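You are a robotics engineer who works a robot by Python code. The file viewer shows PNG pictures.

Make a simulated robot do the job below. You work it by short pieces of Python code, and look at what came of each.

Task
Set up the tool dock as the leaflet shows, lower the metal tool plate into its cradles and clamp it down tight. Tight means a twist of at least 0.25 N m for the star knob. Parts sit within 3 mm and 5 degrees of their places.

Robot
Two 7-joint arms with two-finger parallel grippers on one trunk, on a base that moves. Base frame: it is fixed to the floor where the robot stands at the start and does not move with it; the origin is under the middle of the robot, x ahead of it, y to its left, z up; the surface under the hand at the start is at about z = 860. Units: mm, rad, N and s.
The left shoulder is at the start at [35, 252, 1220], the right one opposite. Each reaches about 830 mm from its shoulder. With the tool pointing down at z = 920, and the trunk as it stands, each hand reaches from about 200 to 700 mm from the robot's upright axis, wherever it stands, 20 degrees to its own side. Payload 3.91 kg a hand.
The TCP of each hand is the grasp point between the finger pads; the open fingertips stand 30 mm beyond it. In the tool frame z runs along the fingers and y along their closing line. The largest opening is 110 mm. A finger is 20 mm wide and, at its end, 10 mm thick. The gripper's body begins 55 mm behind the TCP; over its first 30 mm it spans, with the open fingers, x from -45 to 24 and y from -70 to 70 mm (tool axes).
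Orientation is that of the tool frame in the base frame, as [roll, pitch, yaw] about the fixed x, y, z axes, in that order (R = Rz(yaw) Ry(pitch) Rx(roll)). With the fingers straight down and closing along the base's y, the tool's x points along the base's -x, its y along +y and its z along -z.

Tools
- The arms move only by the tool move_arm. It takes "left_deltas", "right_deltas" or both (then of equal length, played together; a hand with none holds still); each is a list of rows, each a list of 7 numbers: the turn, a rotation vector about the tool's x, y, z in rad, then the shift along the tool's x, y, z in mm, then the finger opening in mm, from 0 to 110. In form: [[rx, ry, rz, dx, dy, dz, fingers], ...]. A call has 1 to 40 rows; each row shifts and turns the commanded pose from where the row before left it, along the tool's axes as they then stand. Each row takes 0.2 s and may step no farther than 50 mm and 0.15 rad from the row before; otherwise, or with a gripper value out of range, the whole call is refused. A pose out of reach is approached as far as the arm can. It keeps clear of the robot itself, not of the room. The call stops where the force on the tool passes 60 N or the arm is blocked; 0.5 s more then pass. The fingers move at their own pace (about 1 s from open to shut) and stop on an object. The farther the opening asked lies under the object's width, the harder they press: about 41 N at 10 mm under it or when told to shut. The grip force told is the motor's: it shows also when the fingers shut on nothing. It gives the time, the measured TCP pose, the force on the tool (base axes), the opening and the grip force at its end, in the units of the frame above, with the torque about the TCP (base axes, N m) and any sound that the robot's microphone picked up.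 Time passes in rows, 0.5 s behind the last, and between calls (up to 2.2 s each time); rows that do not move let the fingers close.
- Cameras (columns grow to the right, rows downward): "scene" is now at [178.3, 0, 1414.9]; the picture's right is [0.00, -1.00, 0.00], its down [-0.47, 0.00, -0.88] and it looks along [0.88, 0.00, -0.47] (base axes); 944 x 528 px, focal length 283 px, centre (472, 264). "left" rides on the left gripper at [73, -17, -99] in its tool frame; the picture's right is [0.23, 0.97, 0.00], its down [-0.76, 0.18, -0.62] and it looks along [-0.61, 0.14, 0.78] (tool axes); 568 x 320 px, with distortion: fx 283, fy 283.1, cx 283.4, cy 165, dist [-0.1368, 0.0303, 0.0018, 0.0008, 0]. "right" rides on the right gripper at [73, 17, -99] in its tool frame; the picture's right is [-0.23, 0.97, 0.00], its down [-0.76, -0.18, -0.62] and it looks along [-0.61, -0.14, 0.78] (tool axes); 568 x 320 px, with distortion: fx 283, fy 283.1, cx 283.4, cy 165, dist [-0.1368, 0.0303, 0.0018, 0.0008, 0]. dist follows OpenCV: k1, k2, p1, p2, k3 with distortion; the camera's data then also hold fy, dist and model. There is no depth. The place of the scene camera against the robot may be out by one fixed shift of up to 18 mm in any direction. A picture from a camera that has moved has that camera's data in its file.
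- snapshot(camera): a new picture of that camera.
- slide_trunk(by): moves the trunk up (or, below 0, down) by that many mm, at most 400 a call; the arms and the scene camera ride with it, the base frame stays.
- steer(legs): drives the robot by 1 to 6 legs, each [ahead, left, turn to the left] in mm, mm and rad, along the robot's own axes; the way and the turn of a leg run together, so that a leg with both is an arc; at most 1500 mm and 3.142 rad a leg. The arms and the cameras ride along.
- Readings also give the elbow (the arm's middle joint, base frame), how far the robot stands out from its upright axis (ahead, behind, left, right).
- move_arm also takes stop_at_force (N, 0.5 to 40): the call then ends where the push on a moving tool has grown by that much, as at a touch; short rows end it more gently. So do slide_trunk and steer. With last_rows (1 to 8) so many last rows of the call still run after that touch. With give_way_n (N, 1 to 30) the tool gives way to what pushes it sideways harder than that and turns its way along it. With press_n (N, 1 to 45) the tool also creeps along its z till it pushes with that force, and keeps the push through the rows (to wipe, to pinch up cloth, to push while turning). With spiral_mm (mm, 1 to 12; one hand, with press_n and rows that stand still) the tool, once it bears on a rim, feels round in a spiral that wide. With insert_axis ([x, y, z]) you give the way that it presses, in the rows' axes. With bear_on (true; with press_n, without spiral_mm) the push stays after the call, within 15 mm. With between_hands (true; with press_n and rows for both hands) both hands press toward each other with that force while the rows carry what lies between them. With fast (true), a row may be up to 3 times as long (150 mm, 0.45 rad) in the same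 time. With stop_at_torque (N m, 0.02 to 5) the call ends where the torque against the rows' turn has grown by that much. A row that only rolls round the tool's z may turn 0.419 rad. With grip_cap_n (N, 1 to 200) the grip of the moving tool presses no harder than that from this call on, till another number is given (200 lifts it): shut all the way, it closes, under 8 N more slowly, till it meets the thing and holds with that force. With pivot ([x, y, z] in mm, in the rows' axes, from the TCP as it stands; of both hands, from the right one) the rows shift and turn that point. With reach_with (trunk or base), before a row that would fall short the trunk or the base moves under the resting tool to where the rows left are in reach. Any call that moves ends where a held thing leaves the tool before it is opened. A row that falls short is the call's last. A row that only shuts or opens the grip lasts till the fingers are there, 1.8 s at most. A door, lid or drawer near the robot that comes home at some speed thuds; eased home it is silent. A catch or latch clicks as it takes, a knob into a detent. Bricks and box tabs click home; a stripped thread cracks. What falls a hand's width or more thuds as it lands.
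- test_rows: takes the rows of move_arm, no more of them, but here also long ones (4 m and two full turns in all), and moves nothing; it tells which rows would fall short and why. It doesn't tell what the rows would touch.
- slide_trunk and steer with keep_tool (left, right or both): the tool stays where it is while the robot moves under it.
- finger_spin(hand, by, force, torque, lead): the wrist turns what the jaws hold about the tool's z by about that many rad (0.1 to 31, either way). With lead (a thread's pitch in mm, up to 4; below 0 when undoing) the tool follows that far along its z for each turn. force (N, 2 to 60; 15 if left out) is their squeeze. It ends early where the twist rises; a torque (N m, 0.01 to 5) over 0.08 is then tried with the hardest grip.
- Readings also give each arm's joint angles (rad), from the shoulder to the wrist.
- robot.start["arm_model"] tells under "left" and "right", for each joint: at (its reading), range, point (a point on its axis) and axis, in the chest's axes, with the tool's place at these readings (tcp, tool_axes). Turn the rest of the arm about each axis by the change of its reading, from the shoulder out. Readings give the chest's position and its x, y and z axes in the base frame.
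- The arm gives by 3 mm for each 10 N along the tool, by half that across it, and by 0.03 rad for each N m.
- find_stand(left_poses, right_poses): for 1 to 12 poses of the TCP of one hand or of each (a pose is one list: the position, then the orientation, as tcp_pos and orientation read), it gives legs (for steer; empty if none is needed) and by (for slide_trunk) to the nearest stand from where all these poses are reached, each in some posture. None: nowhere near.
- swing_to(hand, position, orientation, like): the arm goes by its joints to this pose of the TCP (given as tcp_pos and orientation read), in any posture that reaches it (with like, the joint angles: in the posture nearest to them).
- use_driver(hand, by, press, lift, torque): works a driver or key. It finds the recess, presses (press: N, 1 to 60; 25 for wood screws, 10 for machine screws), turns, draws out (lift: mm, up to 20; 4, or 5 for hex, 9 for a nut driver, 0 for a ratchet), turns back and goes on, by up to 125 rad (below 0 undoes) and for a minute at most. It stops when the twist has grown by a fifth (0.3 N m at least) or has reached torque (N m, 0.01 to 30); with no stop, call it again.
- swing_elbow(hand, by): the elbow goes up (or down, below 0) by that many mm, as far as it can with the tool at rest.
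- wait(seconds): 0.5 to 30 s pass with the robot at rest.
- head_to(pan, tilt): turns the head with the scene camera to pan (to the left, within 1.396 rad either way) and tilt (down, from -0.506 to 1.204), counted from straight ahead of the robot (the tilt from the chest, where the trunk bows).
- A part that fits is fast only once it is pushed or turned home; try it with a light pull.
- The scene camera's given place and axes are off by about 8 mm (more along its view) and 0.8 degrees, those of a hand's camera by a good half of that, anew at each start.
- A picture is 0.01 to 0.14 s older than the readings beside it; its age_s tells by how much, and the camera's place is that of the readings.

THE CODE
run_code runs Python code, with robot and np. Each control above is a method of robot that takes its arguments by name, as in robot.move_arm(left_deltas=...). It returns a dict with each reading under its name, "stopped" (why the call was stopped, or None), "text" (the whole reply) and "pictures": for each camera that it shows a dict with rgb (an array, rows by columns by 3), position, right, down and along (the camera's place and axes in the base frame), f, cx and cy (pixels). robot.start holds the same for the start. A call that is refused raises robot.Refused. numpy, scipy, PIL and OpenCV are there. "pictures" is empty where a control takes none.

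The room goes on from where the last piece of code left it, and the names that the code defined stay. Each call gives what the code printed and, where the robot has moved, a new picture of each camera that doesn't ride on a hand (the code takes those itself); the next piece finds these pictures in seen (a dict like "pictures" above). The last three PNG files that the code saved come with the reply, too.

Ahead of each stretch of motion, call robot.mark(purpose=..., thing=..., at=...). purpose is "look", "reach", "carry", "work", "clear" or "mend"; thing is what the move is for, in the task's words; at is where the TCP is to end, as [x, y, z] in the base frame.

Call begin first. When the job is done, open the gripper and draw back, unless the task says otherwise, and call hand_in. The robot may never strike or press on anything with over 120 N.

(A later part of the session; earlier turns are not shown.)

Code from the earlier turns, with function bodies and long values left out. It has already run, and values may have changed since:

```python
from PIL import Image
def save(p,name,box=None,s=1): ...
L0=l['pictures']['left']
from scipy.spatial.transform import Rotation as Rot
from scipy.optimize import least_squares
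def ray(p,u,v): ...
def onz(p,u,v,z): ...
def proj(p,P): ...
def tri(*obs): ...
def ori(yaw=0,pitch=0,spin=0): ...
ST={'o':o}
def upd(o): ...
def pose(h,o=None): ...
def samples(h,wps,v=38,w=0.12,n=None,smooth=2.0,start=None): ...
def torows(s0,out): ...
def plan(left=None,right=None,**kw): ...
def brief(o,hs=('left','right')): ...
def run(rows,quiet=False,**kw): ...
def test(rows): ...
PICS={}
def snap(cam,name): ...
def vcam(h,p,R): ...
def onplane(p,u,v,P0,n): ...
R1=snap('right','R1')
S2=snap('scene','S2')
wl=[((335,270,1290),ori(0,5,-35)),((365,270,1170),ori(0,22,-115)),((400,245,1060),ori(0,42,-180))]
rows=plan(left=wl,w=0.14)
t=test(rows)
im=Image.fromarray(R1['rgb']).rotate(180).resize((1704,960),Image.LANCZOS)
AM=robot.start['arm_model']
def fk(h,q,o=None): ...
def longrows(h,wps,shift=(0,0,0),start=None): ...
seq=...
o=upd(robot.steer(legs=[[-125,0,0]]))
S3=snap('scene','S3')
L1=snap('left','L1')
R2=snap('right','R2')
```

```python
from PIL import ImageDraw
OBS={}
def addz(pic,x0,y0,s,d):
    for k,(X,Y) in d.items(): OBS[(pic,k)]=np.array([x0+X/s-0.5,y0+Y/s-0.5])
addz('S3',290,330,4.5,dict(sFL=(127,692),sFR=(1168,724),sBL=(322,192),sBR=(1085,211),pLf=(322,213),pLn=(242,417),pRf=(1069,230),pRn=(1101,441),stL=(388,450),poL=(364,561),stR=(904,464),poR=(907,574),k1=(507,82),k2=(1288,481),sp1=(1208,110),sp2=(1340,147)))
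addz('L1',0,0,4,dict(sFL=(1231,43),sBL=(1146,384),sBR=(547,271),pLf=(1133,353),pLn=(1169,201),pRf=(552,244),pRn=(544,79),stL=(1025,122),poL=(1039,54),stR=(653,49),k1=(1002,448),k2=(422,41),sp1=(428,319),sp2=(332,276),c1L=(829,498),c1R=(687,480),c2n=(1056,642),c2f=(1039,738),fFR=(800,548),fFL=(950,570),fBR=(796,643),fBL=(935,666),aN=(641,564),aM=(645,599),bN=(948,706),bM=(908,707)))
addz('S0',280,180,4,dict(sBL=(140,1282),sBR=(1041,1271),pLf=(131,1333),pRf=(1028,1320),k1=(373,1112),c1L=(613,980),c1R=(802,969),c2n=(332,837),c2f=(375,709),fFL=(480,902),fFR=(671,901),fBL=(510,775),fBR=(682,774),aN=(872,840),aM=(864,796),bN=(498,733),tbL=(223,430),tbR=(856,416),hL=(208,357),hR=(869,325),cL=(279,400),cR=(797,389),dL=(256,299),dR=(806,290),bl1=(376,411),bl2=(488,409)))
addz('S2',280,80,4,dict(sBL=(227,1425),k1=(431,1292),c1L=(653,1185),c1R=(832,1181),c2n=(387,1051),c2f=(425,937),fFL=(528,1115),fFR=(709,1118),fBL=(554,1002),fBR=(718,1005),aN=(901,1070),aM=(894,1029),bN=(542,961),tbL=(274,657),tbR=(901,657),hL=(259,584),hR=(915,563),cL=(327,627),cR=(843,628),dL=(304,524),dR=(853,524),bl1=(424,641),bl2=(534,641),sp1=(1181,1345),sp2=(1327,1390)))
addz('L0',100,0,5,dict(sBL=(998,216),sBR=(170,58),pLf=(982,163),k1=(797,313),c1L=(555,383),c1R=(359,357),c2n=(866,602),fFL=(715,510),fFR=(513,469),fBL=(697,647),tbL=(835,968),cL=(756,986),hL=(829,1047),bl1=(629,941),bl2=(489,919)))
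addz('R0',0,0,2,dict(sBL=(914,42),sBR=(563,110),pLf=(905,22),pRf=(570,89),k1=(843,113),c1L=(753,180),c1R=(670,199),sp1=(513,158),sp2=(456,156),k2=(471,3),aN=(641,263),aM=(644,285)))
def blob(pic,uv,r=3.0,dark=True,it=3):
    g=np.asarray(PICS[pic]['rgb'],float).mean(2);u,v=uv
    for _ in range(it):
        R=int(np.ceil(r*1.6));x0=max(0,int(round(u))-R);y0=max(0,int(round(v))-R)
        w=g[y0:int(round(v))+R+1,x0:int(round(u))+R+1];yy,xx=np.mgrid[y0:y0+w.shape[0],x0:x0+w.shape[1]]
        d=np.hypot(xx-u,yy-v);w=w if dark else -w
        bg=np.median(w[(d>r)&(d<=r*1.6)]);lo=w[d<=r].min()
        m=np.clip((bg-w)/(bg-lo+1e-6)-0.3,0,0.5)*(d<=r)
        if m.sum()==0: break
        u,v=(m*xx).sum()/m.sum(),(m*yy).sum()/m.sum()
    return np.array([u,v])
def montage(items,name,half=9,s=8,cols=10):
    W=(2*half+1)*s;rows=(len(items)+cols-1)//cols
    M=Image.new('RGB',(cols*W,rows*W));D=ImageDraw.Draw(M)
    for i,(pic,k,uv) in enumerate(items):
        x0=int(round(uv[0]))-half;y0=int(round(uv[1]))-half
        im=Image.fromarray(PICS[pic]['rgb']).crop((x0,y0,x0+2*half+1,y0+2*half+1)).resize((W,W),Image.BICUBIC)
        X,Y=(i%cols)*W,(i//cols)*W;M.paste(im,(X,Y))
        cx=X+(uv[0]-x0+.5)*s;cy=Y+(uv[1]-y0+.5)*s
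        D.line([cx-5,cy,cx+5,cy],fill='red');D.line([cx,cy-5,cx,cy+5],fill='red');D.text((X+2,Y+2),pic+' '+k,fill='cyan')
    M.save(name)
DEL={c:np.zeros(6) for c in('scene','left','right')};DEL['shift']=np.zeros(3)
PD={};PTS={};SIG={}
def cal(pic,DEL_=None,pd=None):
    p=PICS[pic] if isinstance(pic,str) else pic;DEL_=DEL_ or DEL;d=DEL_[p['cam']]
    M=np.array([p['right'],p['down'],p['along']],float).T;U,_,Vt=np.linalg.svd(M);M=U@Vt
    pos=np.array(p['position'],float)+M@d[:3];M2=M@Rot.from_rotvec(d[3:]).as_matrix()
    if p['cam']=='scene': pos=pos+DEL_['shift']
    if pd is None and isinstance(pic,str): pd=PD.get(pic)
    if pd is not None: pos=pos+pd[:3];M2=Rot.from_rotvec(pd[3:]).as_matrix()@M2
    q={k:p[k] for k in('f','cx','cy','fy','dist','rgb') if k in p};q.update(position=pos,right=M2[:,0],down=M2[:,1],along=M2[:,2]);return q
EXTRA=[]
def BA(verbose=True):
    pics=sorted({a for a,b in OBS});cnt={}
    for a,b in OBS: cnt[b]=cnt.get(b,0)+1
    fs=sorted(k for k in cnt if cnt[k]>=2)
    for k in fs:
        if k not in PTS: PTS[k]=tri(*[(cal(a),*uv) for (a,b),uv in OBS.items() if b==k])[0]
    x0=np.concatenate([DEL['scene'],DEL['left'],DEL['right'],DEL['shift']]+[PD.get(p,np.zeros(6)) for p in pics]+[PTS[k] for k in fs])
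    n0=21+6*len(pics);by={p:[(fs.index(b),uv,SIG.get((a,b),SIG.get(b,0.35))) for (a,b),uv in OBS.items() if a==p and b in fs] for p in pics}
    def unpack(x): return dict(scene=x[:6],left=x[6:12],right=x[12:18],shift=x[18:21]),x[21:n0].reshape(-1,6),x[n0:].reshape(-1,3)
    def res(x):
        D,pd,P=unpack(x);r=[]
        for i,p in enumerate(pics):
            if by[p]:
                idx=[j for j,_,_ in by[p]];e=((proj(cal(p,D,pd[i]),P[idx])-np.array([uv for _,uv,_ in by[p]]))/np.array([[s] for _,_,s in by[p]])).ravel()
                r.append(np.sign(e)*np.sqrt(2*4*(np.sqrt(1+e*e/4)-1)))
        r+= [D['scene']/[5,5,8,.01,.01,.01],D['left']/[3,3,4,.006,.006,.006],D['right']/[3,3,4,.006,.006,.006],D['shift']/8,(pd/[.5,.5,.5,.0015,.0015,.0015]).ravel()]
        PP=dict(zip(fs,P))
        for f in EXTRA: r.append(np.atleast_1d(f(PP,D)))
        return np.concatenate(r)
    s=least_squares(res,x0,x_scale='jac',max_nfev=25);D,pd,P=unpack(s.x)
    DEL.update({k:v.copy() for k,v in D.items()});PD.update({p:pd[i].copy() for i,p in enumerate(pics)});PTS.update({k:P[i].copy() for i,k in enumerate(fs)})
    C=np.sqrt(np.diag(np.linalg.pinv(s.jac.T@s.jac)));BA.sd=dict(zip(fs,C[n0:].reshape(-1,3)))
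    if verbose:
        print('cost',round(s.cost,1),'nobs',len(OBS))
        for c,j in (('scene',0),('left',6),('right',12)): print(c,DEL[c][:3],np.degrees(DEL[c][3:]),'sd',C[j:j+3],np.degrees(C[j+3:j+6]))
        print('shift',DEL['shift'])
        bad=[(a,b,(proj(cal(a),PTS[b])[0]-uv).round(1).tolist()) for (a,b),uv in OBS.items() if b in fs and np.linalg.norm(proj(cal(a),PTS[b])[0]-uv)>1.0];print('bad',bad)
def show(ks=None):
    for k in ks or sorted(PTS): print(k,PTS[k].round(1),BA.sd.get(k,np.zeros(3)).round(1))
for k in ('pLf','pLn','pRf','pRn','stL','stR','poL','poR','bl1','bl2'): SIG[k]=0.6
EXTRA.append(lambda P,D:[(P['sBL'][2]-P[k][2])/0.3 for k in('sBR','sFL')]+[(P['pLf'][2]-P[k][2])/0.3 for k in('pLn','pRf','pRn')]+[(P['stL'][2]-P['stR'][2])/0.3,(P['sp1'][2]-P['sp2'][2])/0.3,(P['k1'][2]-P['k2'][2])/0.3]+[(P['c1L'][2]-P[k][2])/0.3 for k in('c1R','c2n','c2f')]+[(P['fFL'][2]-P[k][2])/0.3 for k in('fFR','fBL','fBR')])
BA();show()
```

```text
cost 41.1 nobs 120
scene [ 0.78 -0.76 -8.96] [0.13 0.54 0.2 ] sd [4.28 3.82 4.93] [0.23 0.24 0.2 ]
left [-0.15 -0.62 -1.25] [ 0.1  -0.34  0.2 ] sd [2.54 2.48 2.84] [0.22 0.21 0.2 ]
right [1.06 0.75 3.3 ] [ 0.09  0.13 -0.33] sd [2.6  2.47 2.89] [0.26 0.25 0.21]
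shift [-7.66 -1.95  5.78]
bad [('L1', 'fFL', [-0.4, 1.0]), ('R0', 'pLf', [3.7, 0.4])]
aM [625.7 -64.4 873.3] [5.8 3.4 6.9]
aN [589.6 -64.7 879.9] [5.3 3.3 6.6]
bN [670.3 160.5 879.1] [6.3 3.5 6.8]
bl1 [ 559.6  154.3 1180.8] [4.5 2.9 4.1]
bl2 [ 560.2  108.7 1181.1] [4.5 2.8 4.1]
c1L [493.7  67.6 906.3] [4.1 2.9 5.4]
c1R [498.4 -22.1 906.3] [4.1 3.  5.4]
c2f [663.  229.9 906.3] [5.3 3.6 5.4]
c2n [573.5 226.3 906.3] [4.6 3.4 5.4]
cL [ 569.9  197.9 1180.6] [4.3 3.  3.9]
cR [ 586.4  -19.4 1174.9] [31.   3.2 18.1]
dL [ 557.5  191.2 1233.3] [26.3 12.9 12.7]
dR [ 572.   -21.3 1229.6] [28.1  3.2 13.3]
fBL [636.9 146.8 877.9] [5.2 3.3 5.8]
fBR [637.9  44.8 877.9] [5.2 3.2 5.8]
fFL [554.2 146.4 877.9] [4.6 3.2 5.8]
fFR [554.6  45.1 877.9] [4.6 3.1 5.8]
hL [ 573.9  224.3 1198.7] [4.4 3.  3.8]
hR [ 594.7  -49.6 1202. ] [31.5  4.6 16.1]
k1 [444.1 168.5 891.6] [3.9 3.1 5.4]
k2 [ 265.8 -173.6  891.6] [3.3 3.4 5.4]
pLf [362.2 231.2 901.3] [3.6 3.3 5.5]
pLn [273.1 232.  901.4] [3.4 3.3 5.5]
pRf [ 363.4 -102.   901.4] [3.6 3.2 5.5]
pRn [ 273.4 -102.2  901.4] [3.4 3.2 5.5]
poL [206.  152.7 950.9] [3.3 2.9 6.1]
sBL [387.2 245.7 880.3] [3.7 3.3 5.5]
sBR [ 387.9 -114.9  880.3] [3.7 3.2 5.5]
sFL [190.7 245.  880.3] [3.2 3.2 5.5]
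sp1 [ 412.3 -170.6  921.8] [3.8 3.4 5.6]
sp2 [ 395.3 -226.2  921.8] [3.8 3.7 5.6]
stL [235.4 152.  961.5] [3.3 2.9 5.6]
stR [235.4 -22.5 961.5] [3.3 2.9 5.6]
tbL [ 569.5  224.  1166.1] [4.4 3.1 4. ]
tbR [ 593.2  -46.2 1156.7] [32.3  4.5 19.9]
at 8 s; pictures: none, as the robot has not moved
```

```python
def toolcam(pic,calib=True):
    p=cal(pic) if calib else PICS[pic];h=PICS[pic]['cam'];t,R=pose(h,PICS[pic]['o'])
    q=dict(p);q['position']=R.T@(np.array(p['position'])-t)
    for k in('right','down','along'): q[k]=R.T@np.array(p[k])
    return q
for pic in ('R0','R1','R2','L0','L1'):
    q=toolcam(pic,False);print(pic,q['position'],np.round(q['right'],4).tolist(),np.round(q['along'],4).tolist())
q=toolcam('R2',False)
print(proj(q,[(10,55,30),(-10,55,30),(10,-55,30),(-10,-55,30)])*3+1.5)
for X,Y in [(1560,577),(95,772),(1690,640),(1610,540)]: print(onplane(q,X/3-.5,Y/3-.5,(24,0,0),np.array([1,0,0.])))
seq=[((250,270,1200),ori(0,10,-60)),((330,260,1100),ori(0,30,-140)),((400,235,1020),ori(0,45,-180)),((470,228,950),ori(0,50,180)),((605,228,910),ori(0,50,180)),((470,228,940),ori(0,50,180)),((400,100,990),ori(0,50,180)),((330,-102,980),ori(0,50,180)),((305,-102,915),ori(0,50,180)),((330,-100,980),ori(0,50,180)),((420,20,980),ori(-45,50,180)),((496,38,950),ori(-87,50,180)),((496,38,910),ori(-87,50,180)),((440,90,960),ori(-60,50,180)),((330,232,960),ori(0,50,180)),((305,232,915),ori(0,50,180))]
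for dz in (60,100,140,180):
    print(dz,robot.test_rows(left_deltas=longrows('left',seq,(0,0,dz)))['text'])
```

```text
R0 [  71.69   16.2  -100.02] [-0.2292, 0.9734, -0.0006] [-0.6079, -0.1426, 0.7812]
R1 [ 72.33  17.8  -99.2 ] [-0.2292, 0.9734, -0.0008] [-0.6078, -0.1425, 0.7813]
R2 [ 72.62  16.6  -99.16] [-0.2285, 0.9736, -0.0] [-0.6069, -0.1424, 0.782]
L0 [ 72.39 -17.3  -99.39] [0.2269, 0.9739, 0.0012] [-0.6068, 0.1404, 0.7824]
L1 [ 73.49 -17.08 -99.98] [0.2273, 0.9738, 0.0039] [-0.6093, 0.139, 0.7807]
[[1170.22  252.27]
 [1172.07  357.41]
 [ 543.34  385.11]
 [ 587.98  471.65]]
[ 24.    56.47 -60.17]
[ 24.   -72.06 -57.95]
[ 24.    60.94 -67.2 ]
[ 24.    61.96 -57.69]
60 every row is in reach
100 every row is in reach
140 every row is in reach
180 every row is in reach
at 8 s; pictures: scene
```

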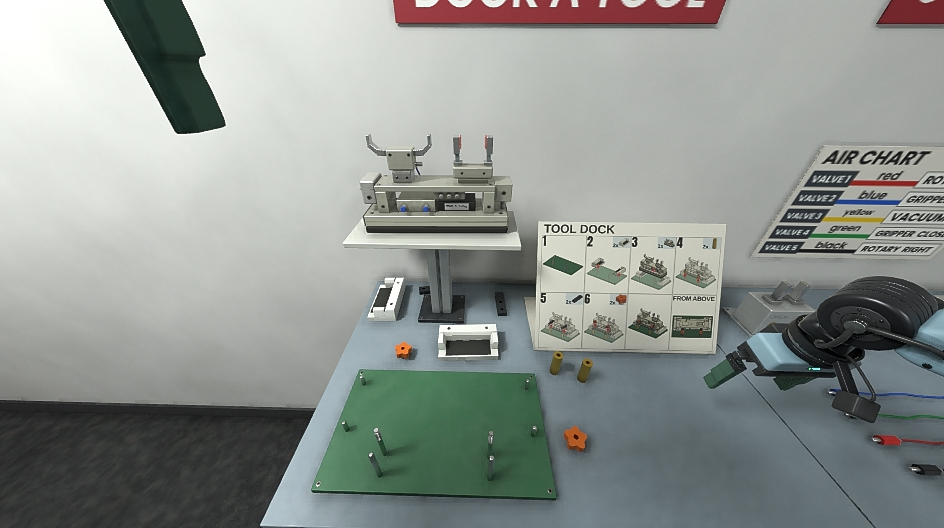

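```python
def zoom(pic,name,boxes,s=6,gain=1.0,marks=None,cols=None):
    ims=[]
    for b in boxes:
        pc=pic
        if isinstance(b[0],str): pc=b[0];b=b[1:]
        a=np.asarray(PICS[pc]['rgb'],float);a=(255*np.clip(a/255,0,1)**(1/gain)).astype(np.uint8)
        im=Image.fromarray(a).crop(b).resize(((b[2]-b[0])*s,(b[3]-b[1])*s),Image.BICUBIC);D=ImageDraw.Draw(im)
        for u in range(int(np.ceil(b[0]/10))*10,b[2],10): X=(u-b[0]+.5)*s;D.line([X,0,X,6],fill='yellow');D.text((X+2,4),str(u),fill='yellow')
        for v in range(int(np.ceil(b[1]/10))*10,b[3],10): Y=(v-b[1]+.5)*s;D.line([0,Y,6,Y],fill='yellow');D.text((8,Y-5),str(v),fill='yellow')
        if marks is not None:
            for u,v in (marks[pc] if isinstance(marks,dict) else marks):
                X=(u-b[0]+.5)*s;Y=(v-b[1]+.5)*s;D.line([X-5,Y,X+5,Y],fill='red');D.line([X,Y-5,X,Y+5],fill='red')
        ims.append(im)
    cols=cols or len(ims);w=max(i.width for i in ims);h=max(i.height for i in ims)
    M=Image.new('RGB',(w*cols,h*((len(ims)+cols-1)//cols)))
    for i,im in enumerate(ims): M.paste(im,((i%cols)*w,(i//cols)*h))
    M.save(name)
zoom('R2','a.png',[('R2',472,212,522,262),('R2',343,232,393,282),('R2',78,259,128,309),('R2',5,263,55,313),('L1',34,197,84,247),('L1',148,218,198,268),('L1',407,251,457,301),('L1',483,257,533,307),
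  ('R2',370,68,420,118),('R2',140,115,190,165),('L1',135,70,185,120),('L0',370,115,420,165)],s=8,gain=2.0,cols=4)
```

```text
at 8 s; pictures: a.png
```

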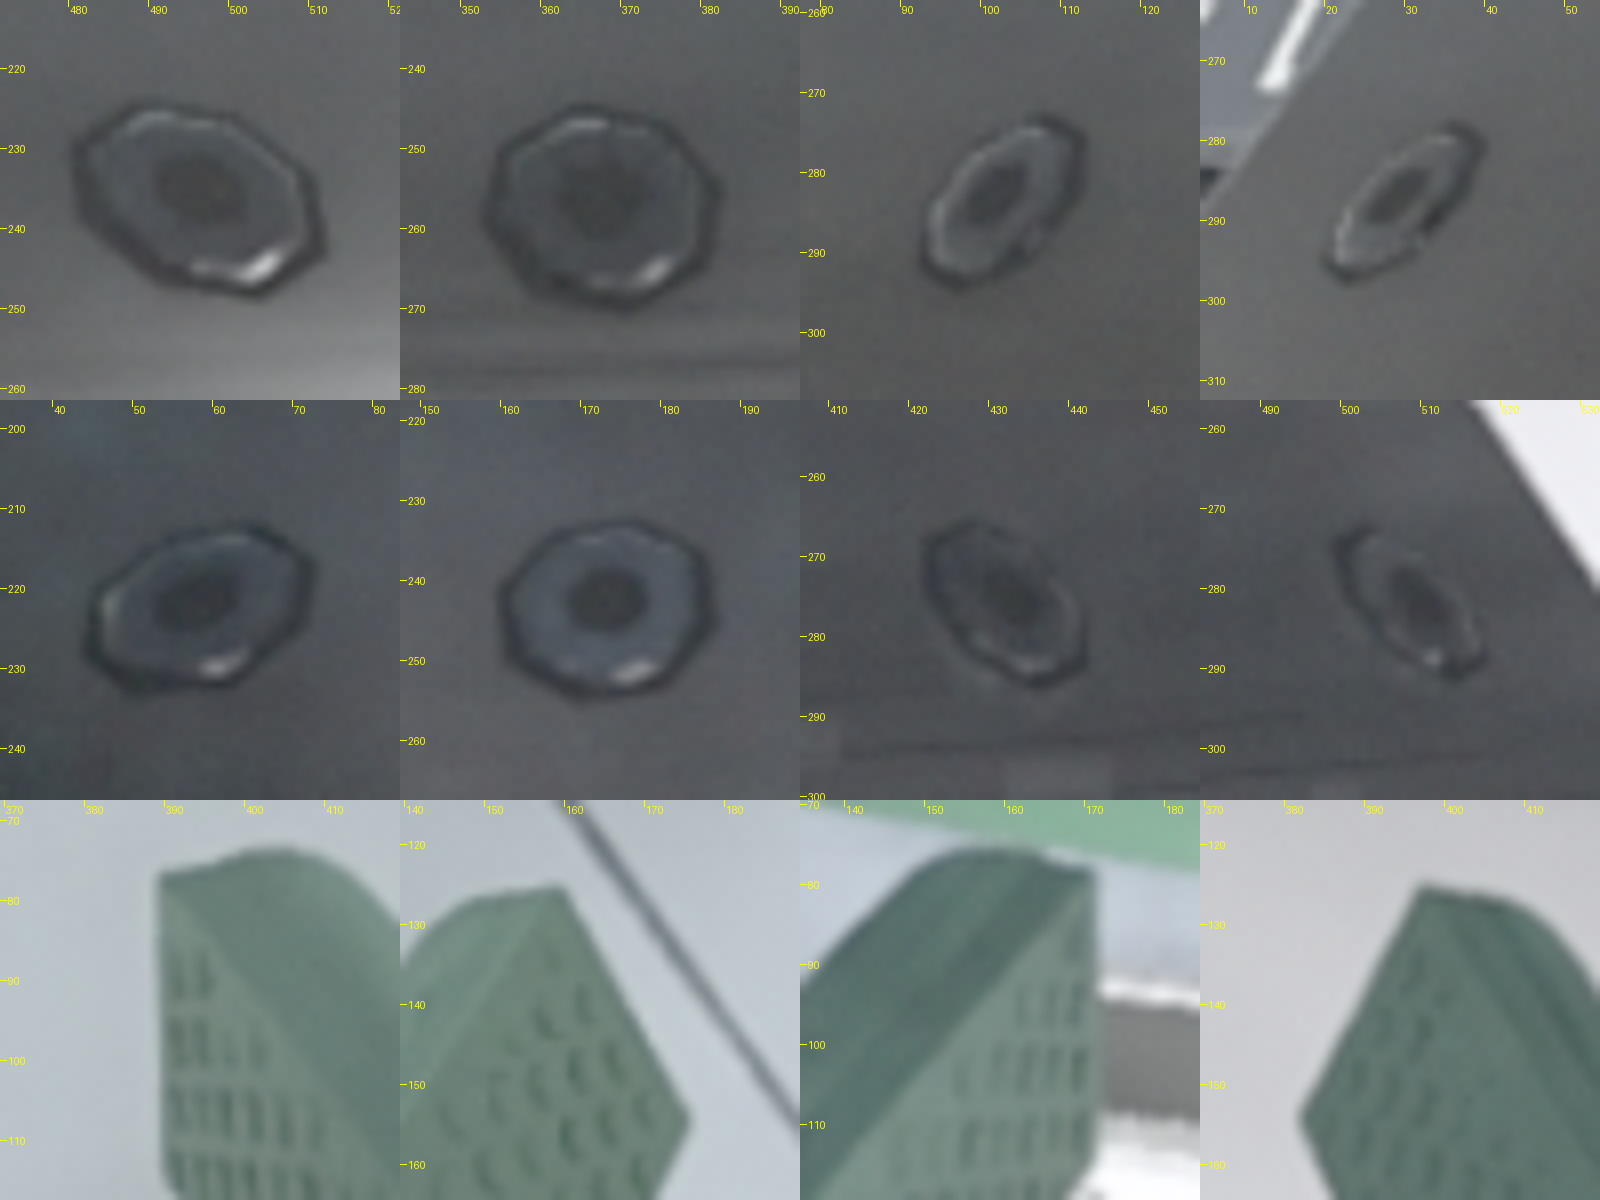

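```python
def nomcam(h):
    s=1 if h=='right' else -1
    r=np.array([-0.228*s,0.9737,0]);a=np.array([-0.6076,-0.1416*s,0.7815]);r/=np.linalg.norm(r);a-=r*(a@r);a/=np.linalg.norm(a)
    return dict(position=np.array([72.6,17.1*s,-99.4]),right=r,along=a,down=np.cross(a,r),f=283.0,fy=283.1,cx=283.4,cy=165.0,dist=L0['dist'],cam=h,rgb=None)
PICS['TL']=nomcam('left');PICS['TR']=nomcam('right')
for k,uv in dict(gPo=(496.5,235.5),gPi=(367.6,256.3),gMi=(102.1,283.0),gMo=(29.3,287.4),gPn=(389.1,76.5),gPf=(389.9,114.4),gMn=(160.1,125.0),gMf=(176.0,154.8)).items(): OBS[('TR',k)]=np.array(uv);SIG[k]=0.5
for k,uv in dict(gMo=(58.0,221.8),gMi=(173.4,242.5),gPi=(432.4,275.6),gPo=(509.8,281.9),gMn=(171.6,78.3),gMf=(171.8,114.3),gPn=(396.9,124.8),gPf=(381.6,154.0)).items(): OBS[('TL',k)]=np.array(uv)
def sym(P,D):
    r=[]
    for e in 'oinf': r+=list((P['gP'+e]-P['gM'+e]*[1,-1,1])/0.15)
    r+=list((P['gPo']-P['gPi'])[[0,2]]/0.1)+[(P['gPn'][0]+P['gPf'][0])/0.5,(P['gPn'][2]-P['gPf'][2])/0.3,(P['gPn'][1]-P['gPf'][1])/0.2]
    return r
EXTRA.append(sym)
OBS.pop(('R0','pLf'))
BA();show([k for k in sorted(PTS) if k[0]=='g']+['c2n','c2f','pRn','sBL'])
print(PD['TL'],PD['TR'])
```

```text
cost 37.2 nobs 135
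scene [ 0.35 -1.59 -8.61] [0.15 0.64 0.17] sd [4.24 3.8  4.91] [0.22 0.18 0.13]
left [0.53 1.89 1.09] [ 0.15 -0.5   0.19] sd [0.58 2.   2.64] [0.2  0.12 0.1 ]
right [5.57 0.57 4.19] [-0.1  -0.05 -0.42] sd [0.64 2.02 2.61] [0.21 0.13 0.1 ]
shift [-5.43 -0.32  5.73]
bad [('L1', 'fFL', [-0.4, 1.0])]
gMf [-10.2 -59.4  30.6] [0.5 1.8 4.2]
gMi [ 25.  -26.7 -69.5] [0.9 0.9 2.5]
gMn [ 10.2 -59.3  30.7] [0.4 1.8 4.2]
gMo [ 24.9 -48.6 -69.6] [0.9 1.6 2.5]
gPf [-10.2  59.4  30.6] [0.4 1.8 4.2]
gPi [ 24.9  26.6 -69.6] [0.9 0.9 2.5]
gPn [10.2 59.4 30.7] [0.4 1.8 4.2]
gPo [ 24.9  48.6 -69.6] [0.9 1.6 2.5]
c2n [574.1 225.7 909.7] [4.4 1.6 4.8]
c2f [663.  229.1 909.7] [5.  1.7 4.8]
pRn [ 275.1 -100.3  905.7] [3.2 1.8 4.9]
sBL [389.1 245.2 883.5] [3.5 1.5 4.8]
[-0.01 -0.09 -0.1   0.    0.    0.  ] [-0.1   0.25  0.1  -0.   -0.   -0.  ]
at 8 s; pictures: none, as the robot has not moved
```

```python
EXTRA.append(lambda P,D:[(P['gPn'][2]-30)/0.7,(P['gPn'][0]-10)/0.3])
robot.mark(purpose='reach',thing='cradle',at=[370,232,1030])
o=upd(robot.slide_trunk(by=-110,keep_tool='right')); print(o['text'])
S4=snap('scene','S4'); L2=snap('left','L2')
rows=plan(left=[((250,265,1200),ori(0,10,-55)),((320,255,1110),ori(0,28,-130)),((370,232,1030),ori(0,45,-180))],w=0.14)
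t=test(rows)
if 'every row' in t['text']:
    o=run(rows); L3=snap('left','L3'); save(L3,'l.png',None,3)
```

```text
time_s: 10.1
left_tcp_pos: [227.1, 196.5, 1260.1]
left_orientation: [-3.138, -0.149, -3.141]
left_ft_force: [-0.1, -0.1, 0.0]
left_torque: [0.0, -0.01, -0.01]
left_finger_gap: 110.1
left_gripper_force: 0.3
left_joint angles: [2.95, 0.695, -1.62, 1.703, -0.658, 2.005, -1.934]
left_elbow: [120.7, 442.5, 1311.0]
right_tcp_pos: [326.7, -463.8, 990.1]
right_orientation: [-3.14, 0.208, 3.14]
right_ft_force: [-0.8, 0.3, -0.2]
right_torque: [0.01, -0.01, 0.01]
right_finger_gap: 109.6
right_gripper_force: 0.1
right_joint angles: [2.114, 1.456, -1.381, 1.941, -1.587, 1.59, -2.656]
right_elbow: [8.4, -579.3, 1114.3]
trunk travel left (down, up): [-366.0, 148.0]
robot x, y, heading: [-128.9, 0.5, 0.003]
stands out: [487.0, 301.0, 510.0, 645.0]
chest position: [-76.3, -0.1, 1114.4]
chest axes: [[0.8709, 0.0, -0.4915], [0.0, 1.0, 0.0], [0.4915, 0.0, 0.8709]]
head pan, tilt: [0.037, 0.611]
the left hand was carried 46.0 mm aside
26 rows: every row is in reach
t 15.5 stopped: None
left [371.0, 231.1, 1026.5] [-3.132, -0.785, -0.006] F [0.0, -0.2, -0.4] T [0.02, 0.01, -0.01] gap 110.1 gf 0.1 
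   q [2.353, 1.031, -1.653, 2.36, -2.14, 1.407, 1.386] elbow [132.7, 522.2, 1152.0]
  > left joints allow a turn about the tool's z of: [4.538, -1.745]
at 16 s; pictures: scene, l.png
```

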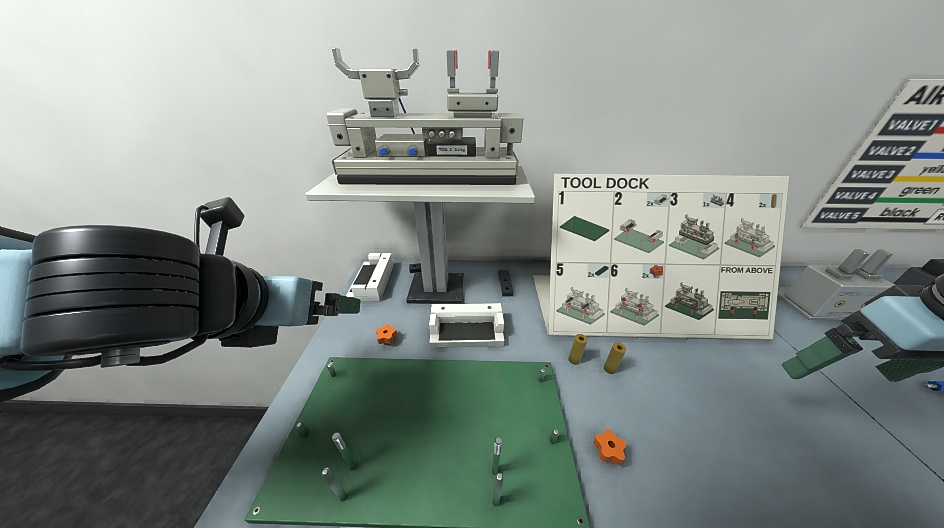

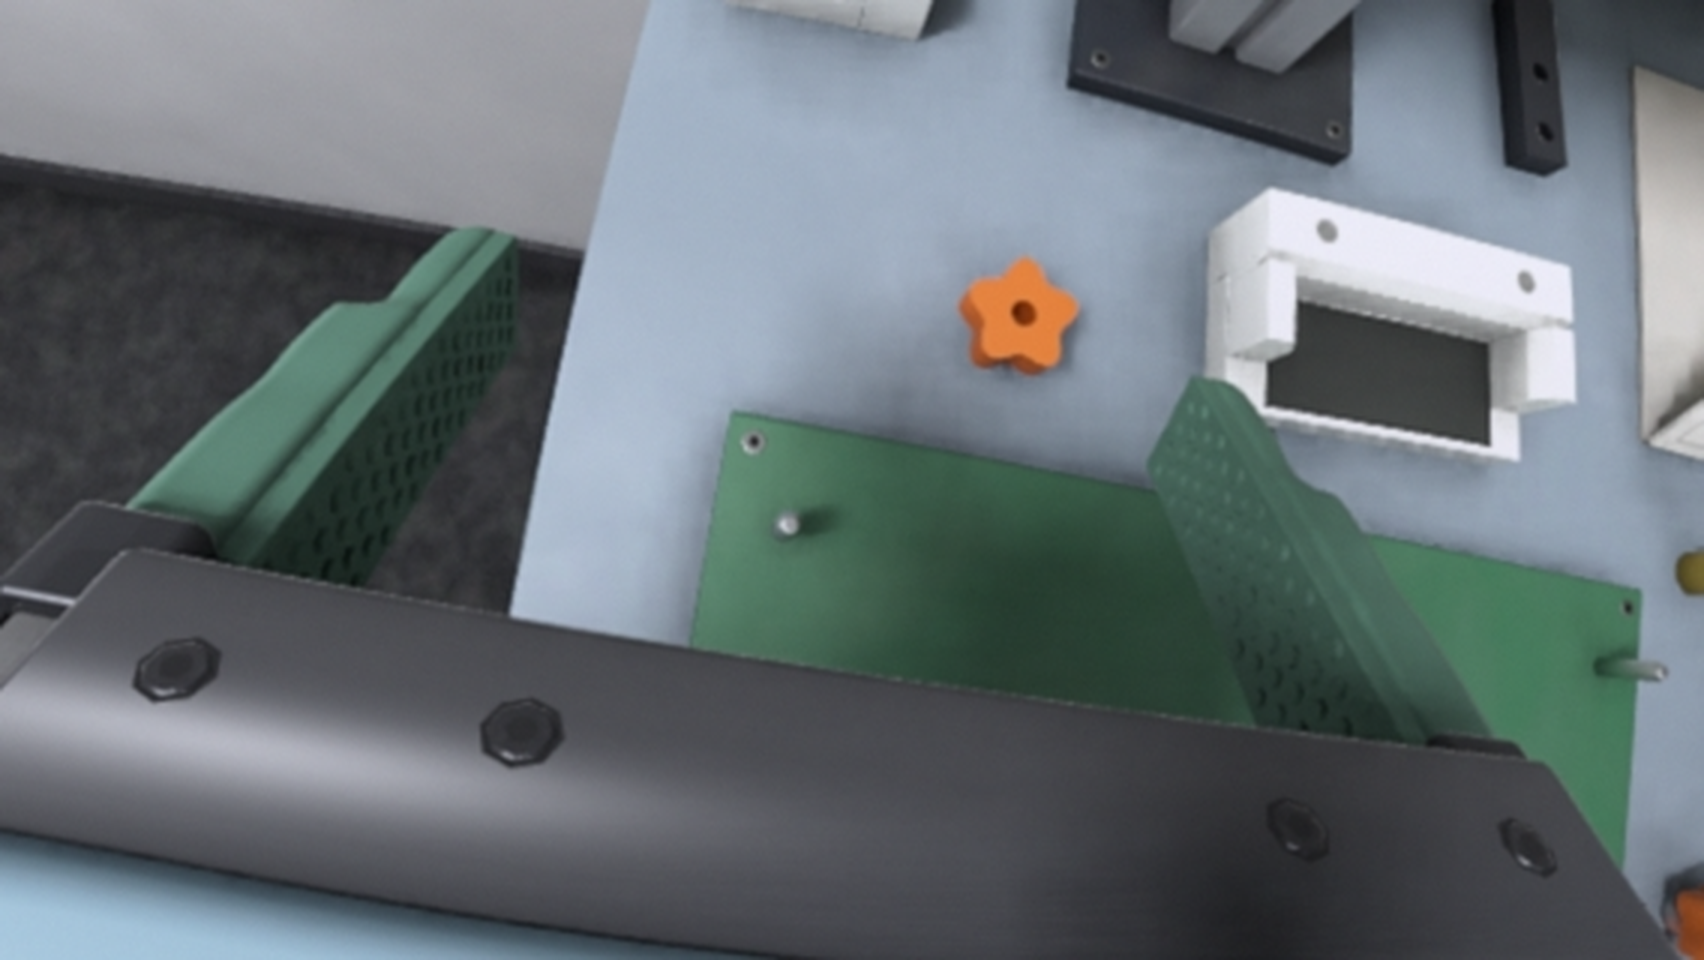

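```python
S5=snap('scene','S5')
PTS['sFR']=onz(cal('S3'),*OBS[('S3','sFR')],PTS['sBL'][2]);PTS['poR']=onz(cal('S3'),*OBS[('S3','poR')],PTS['poL'][2])
BA(False)
addz('L3',0,0,3,dict(sBL=(753,441),sBR=(1627,607),pLf=(788,524),pRf=(1659,671),k1=(1023,313),c1L=(1327,231),c1R=(1526,282),fFL=(1100,58),fFR=(1334,130),aN=(1545,131),aM=(1540,71)))
RAD=dict(k=4.5,sp=4.2,c=3.2,s=2.0,f=1.8,a=3.6,b=3.6,h=2.5,t=2.5,d=2.5)
def rad(k): return RAD['sp'] if k.startswith('sp') else RAD.get(k[0],3)
def auto(pic,ks,add=True):
    it=[];c=cal(pic);H,W=PICS[pic]['rgb'].shape[:2]
    for k in ks:
        uv=OBS.get((pic,k))
        if uv is None: uv=proj(c,PTS[k])[0]
        if not(4<uv[0]<W-4 and 4<uv[1]<H-4): continue
        dep=(PTS[k]-c['position'])@c['along'];r=max(1.8,rad(k)*283/dep*1.35)
        if k[0]=='p' or k[:2] in('st','bl'): uv2=uv
        else: uv2=blob(pic,uv,r)
        it.append((pic,k,uv2))
        if add: OBS[(pic,k)]=uv2
    return it
it=auto('L3',[b for a,b in list(OBS) if a=='L3'])
holes=['sFL','sFR','sBL','sBR','k1','k2','sp1','sp2','c1L','c1R','c2n','c2f','fFL','fFR','fBL','fBR','aN','aM','bN','tbL','tbR','hL','hR','cL','cR','dL','dR']
it+=auto('S5',holes+['pLf','pLn','pRf','pRn','stL','stR','poL','poR'],add=False)
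it+=auto('L2',holes+['pLf','pLn','pRf','pRn','stL','stR','poL','poR'],add=False)
montage(it,'a.png'); save(L2,'l.png',None,3)
print({k:v for k,v in S5.items() if k not in('rgb','o')})
```

```text
{'position': array([ 109.5,    3.9, 1275.7]), 'right': array([ 0.04, -1.  ,  0.  ]), 'down': array([-0.57, -0.02, -0.82]), 'along': array([ 0.82,  0.03, -0.57]), 'f': 283.1, 'cx': 472.0, 'cy': 264.0, 'age_s': 0.037, 'cam': 'scene'}
at 16 s; pictures: a.png, l.png
```

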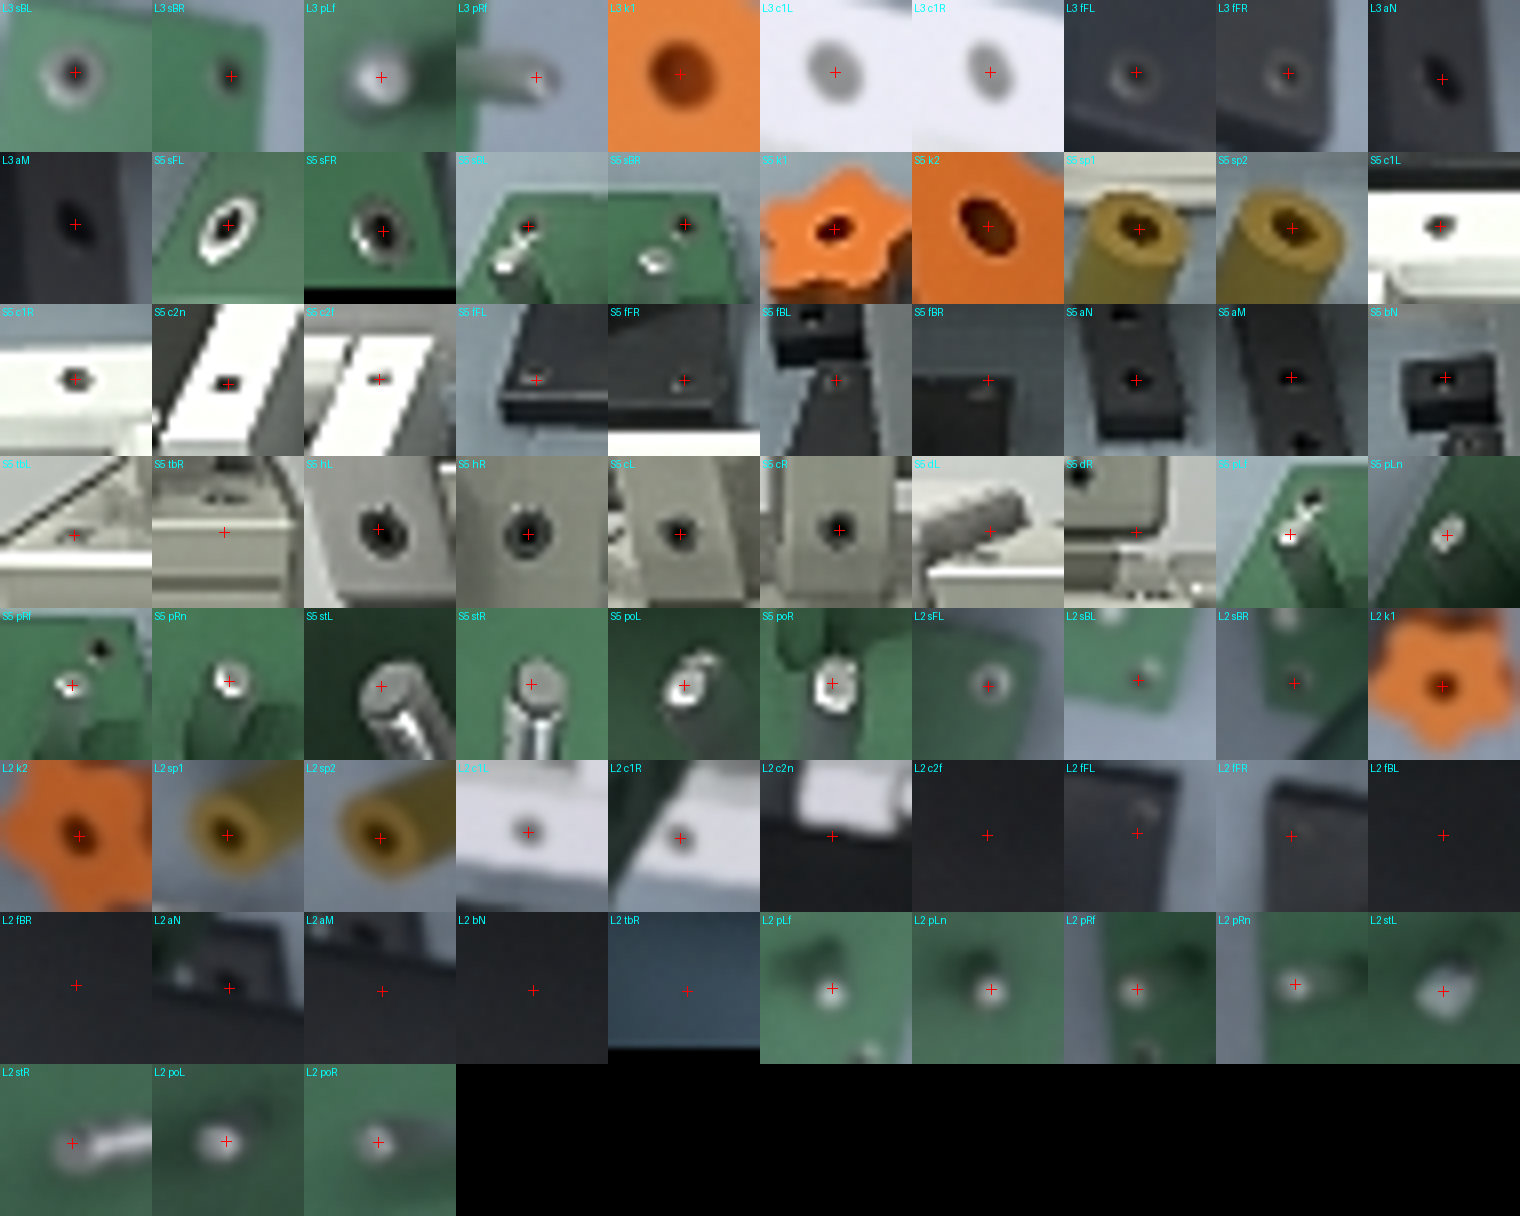

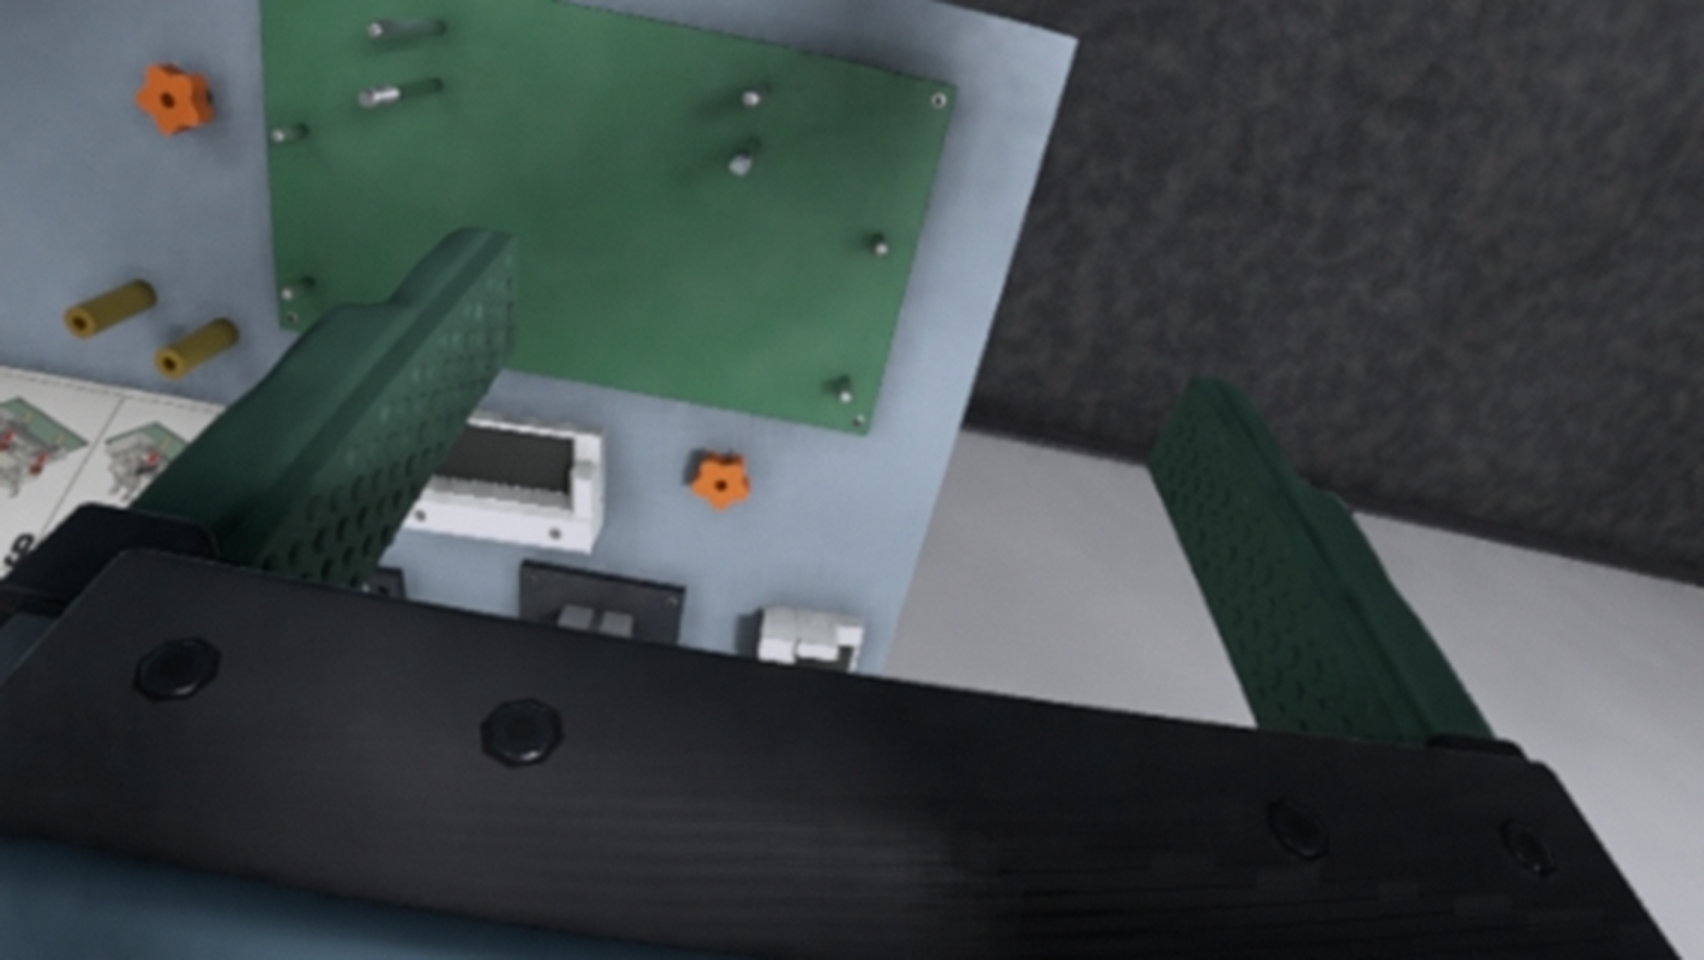

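```python
def accept(it,drop=(),corr={}):
    for pic,k,uv in it:
        if (pic,k) in drop: OBS.pop((pic,k),None);continue
        OBS[(pic,k)]=uv+np.array(corr.get((pic,k),(0,0)))/8
drop=[('S5',k) for k in('fBR','fFR','fFL','fBL','tbR','dL','dR')]+[('L2',k) for k in('c2n','c2f','fFL','fFR','fBL','fBR','aN','aM','bN','tbR')]
corr={('S5','hL'):(4,3),('S5','stL'):(8,1),('S5','stR'):(8,1),('S5','poL'):(1,1),('S5','poR'):(3,0),('S5','pRn'):(3,-1),('S5','pRf'):(2,0),('S5','pLf'):(-1,-2),
('L2','pLf'):(0,5),('L2','pLn'):(0,2),('L2','pRf'):(-2,2),('L2','pRn'):(-2,2),('L2','stL'):(-2,5),('L2','stR'):(2,8),('L2','poL'):(-6,2),('L2','poR'):(-2,2),('L3','pRf'):(6,1)}
accept(it,drop,corr)
EXTRA.append(lambda P,D:[(P['sBL'][2]-P['sFR'][2])/0.3,(P['poL'][2]-P['poR'][2])/0.3,(P['aN'][2]-P['aM'][2])/0.3,(P['aN'][2]-P['bN'][2])/0.3,(P['cL'][2]-P['cR'][2])/0.3,(P['tbL'][2]-P['tbR'][2])/0.3,(P['dL'][2]-P['dR'][2])/0.3])
BA();show([k for k in sorted(PTS) if k[0]!='g'])
zoom('S5','a.png',[(295,35,545,215)],s=6)
zoom('S5','b.png',[(340,240,530,360)],s=8)
zoom('L3','c.png',[(395,55,535,165)],s=10,gain=0.5)
```

```text
cost 61.2 nobs 191
scene [ 0.15 -0.57 -7.82] [0.45 0.75 0.18] sd [4.21 3.62 4.64] [0.1  0.12 0.1 ]
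left [0.64 2.26 3.37] [-0.15 -0.56  0.17] sd [0.45 0.73 2.19] [0.09 0.07 0.09]
right [5.43 0.5  6.41] [-0.42 -0.05 -0.35] sd [0.6  0.79 2.17] [0.12 0.11 0.1 ]
shift [-3.42 -0.28  4.78]
bad [('L1', 'fFL', [-0.4, 1.2])]
aM [629.8 -63.9 878.1] [1.6 1.  2.6]
aN [599.2 -65.3 878.2] [1.5 1.  2.6]
bN [680.3 160.4 878.3] [1.8 0.9 2.6]
bl1 [ 566.8  155.  1180.5] [2.5 1.  2.8]
bl2 [ 567.3  109.3 1181. ] [2.6 0.9 2.8]
c1L [501.6  67.7 906. ] [1.2 0.6 2.5]
c1R [506.3 -22.1 906. ] [1.2 0.8 2.5]
c2f [672.2 229.7 906. ] [1.6 0.9 2.5]
c2n [582.3 226.3 906. ] [1.4 0.7 2.5]
cL [ 577.6  198.8 1180.1] [1.6 0.7 2.3]
cR [ 584.6  -18.7 1180. ] [2.  0.9 2.3]
dL [ 567.   193.2 1231.8] [19.3  9.2  9.2]
dR [ 574.2  -20.5 1231.8] [19.7  1.4  9.2]
fBL [645.7 146.5 878.1] [1.6 0.8 2.6]
fBR [646.6  44.4 878.1] [1.7 0.9 2.6]
fFL [563.3 146.5 878.1] [1.4 0.7 2.6]
fFR [563.4  44.9 878.1] [1.4 0.8 2.6]
hL [ 582.1  225.5 1197.7] [1.7 0.8 2.3]
hR [ 593.6  -48.3 1206.2] [2.6 1.  2.4]
k1 [452.  168.4 891.6] [1.1 0.5 2.5]
k2 [ 272.9 -172.7  891.5] [1.1 1.  2.5]
pLf [370.3 232.1 902.9] [1.  0.6 2.5]
pLn [280.3 232.2 902.9] [1.1 0.7 2.5]
pRf [ 370.5 -101.5  902.9] [1.2 0.9 2.5]
pRn [ 280.1 -101.2  902.9] [1.2 1.  2.5]
poL [213.1 153.1 951.9] [1.  0.7 2.8]
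poR [213.6 -22.3 951.9] [1.1 0.9 2.8]
sBL [396.1 245.9 879. ] [1.  0.5 2.5]
sBR [ 396.3 -115.2  879.1] [1.2 0.9 2.5]
sFL [199.5 245.5 879. ] [0.9 0.6 2.6]
sFR [ 199.2 -114.8  879. ] [1.1 1.  2.6]
sp1 [ 419.5 -170.3  922. ] [1.3 1.  2.6]
sp2 [ 402.6 -225.9  921.9] [1.3 1.2 2.6]
stL [243.3 152.7 959.8] [1.1 0.7 2.8]
stR [243.2 -22.1 959.8] [1.1 0.9 2.8]
tbL [ 577.1  224.7 1165.7] [1.7 0.8 2.4]
tbR [ 585.8  -44.3 1165.7] [2.1 0.9 2.4]
at 16 s; pictures: a.png, b.png, c.png
```

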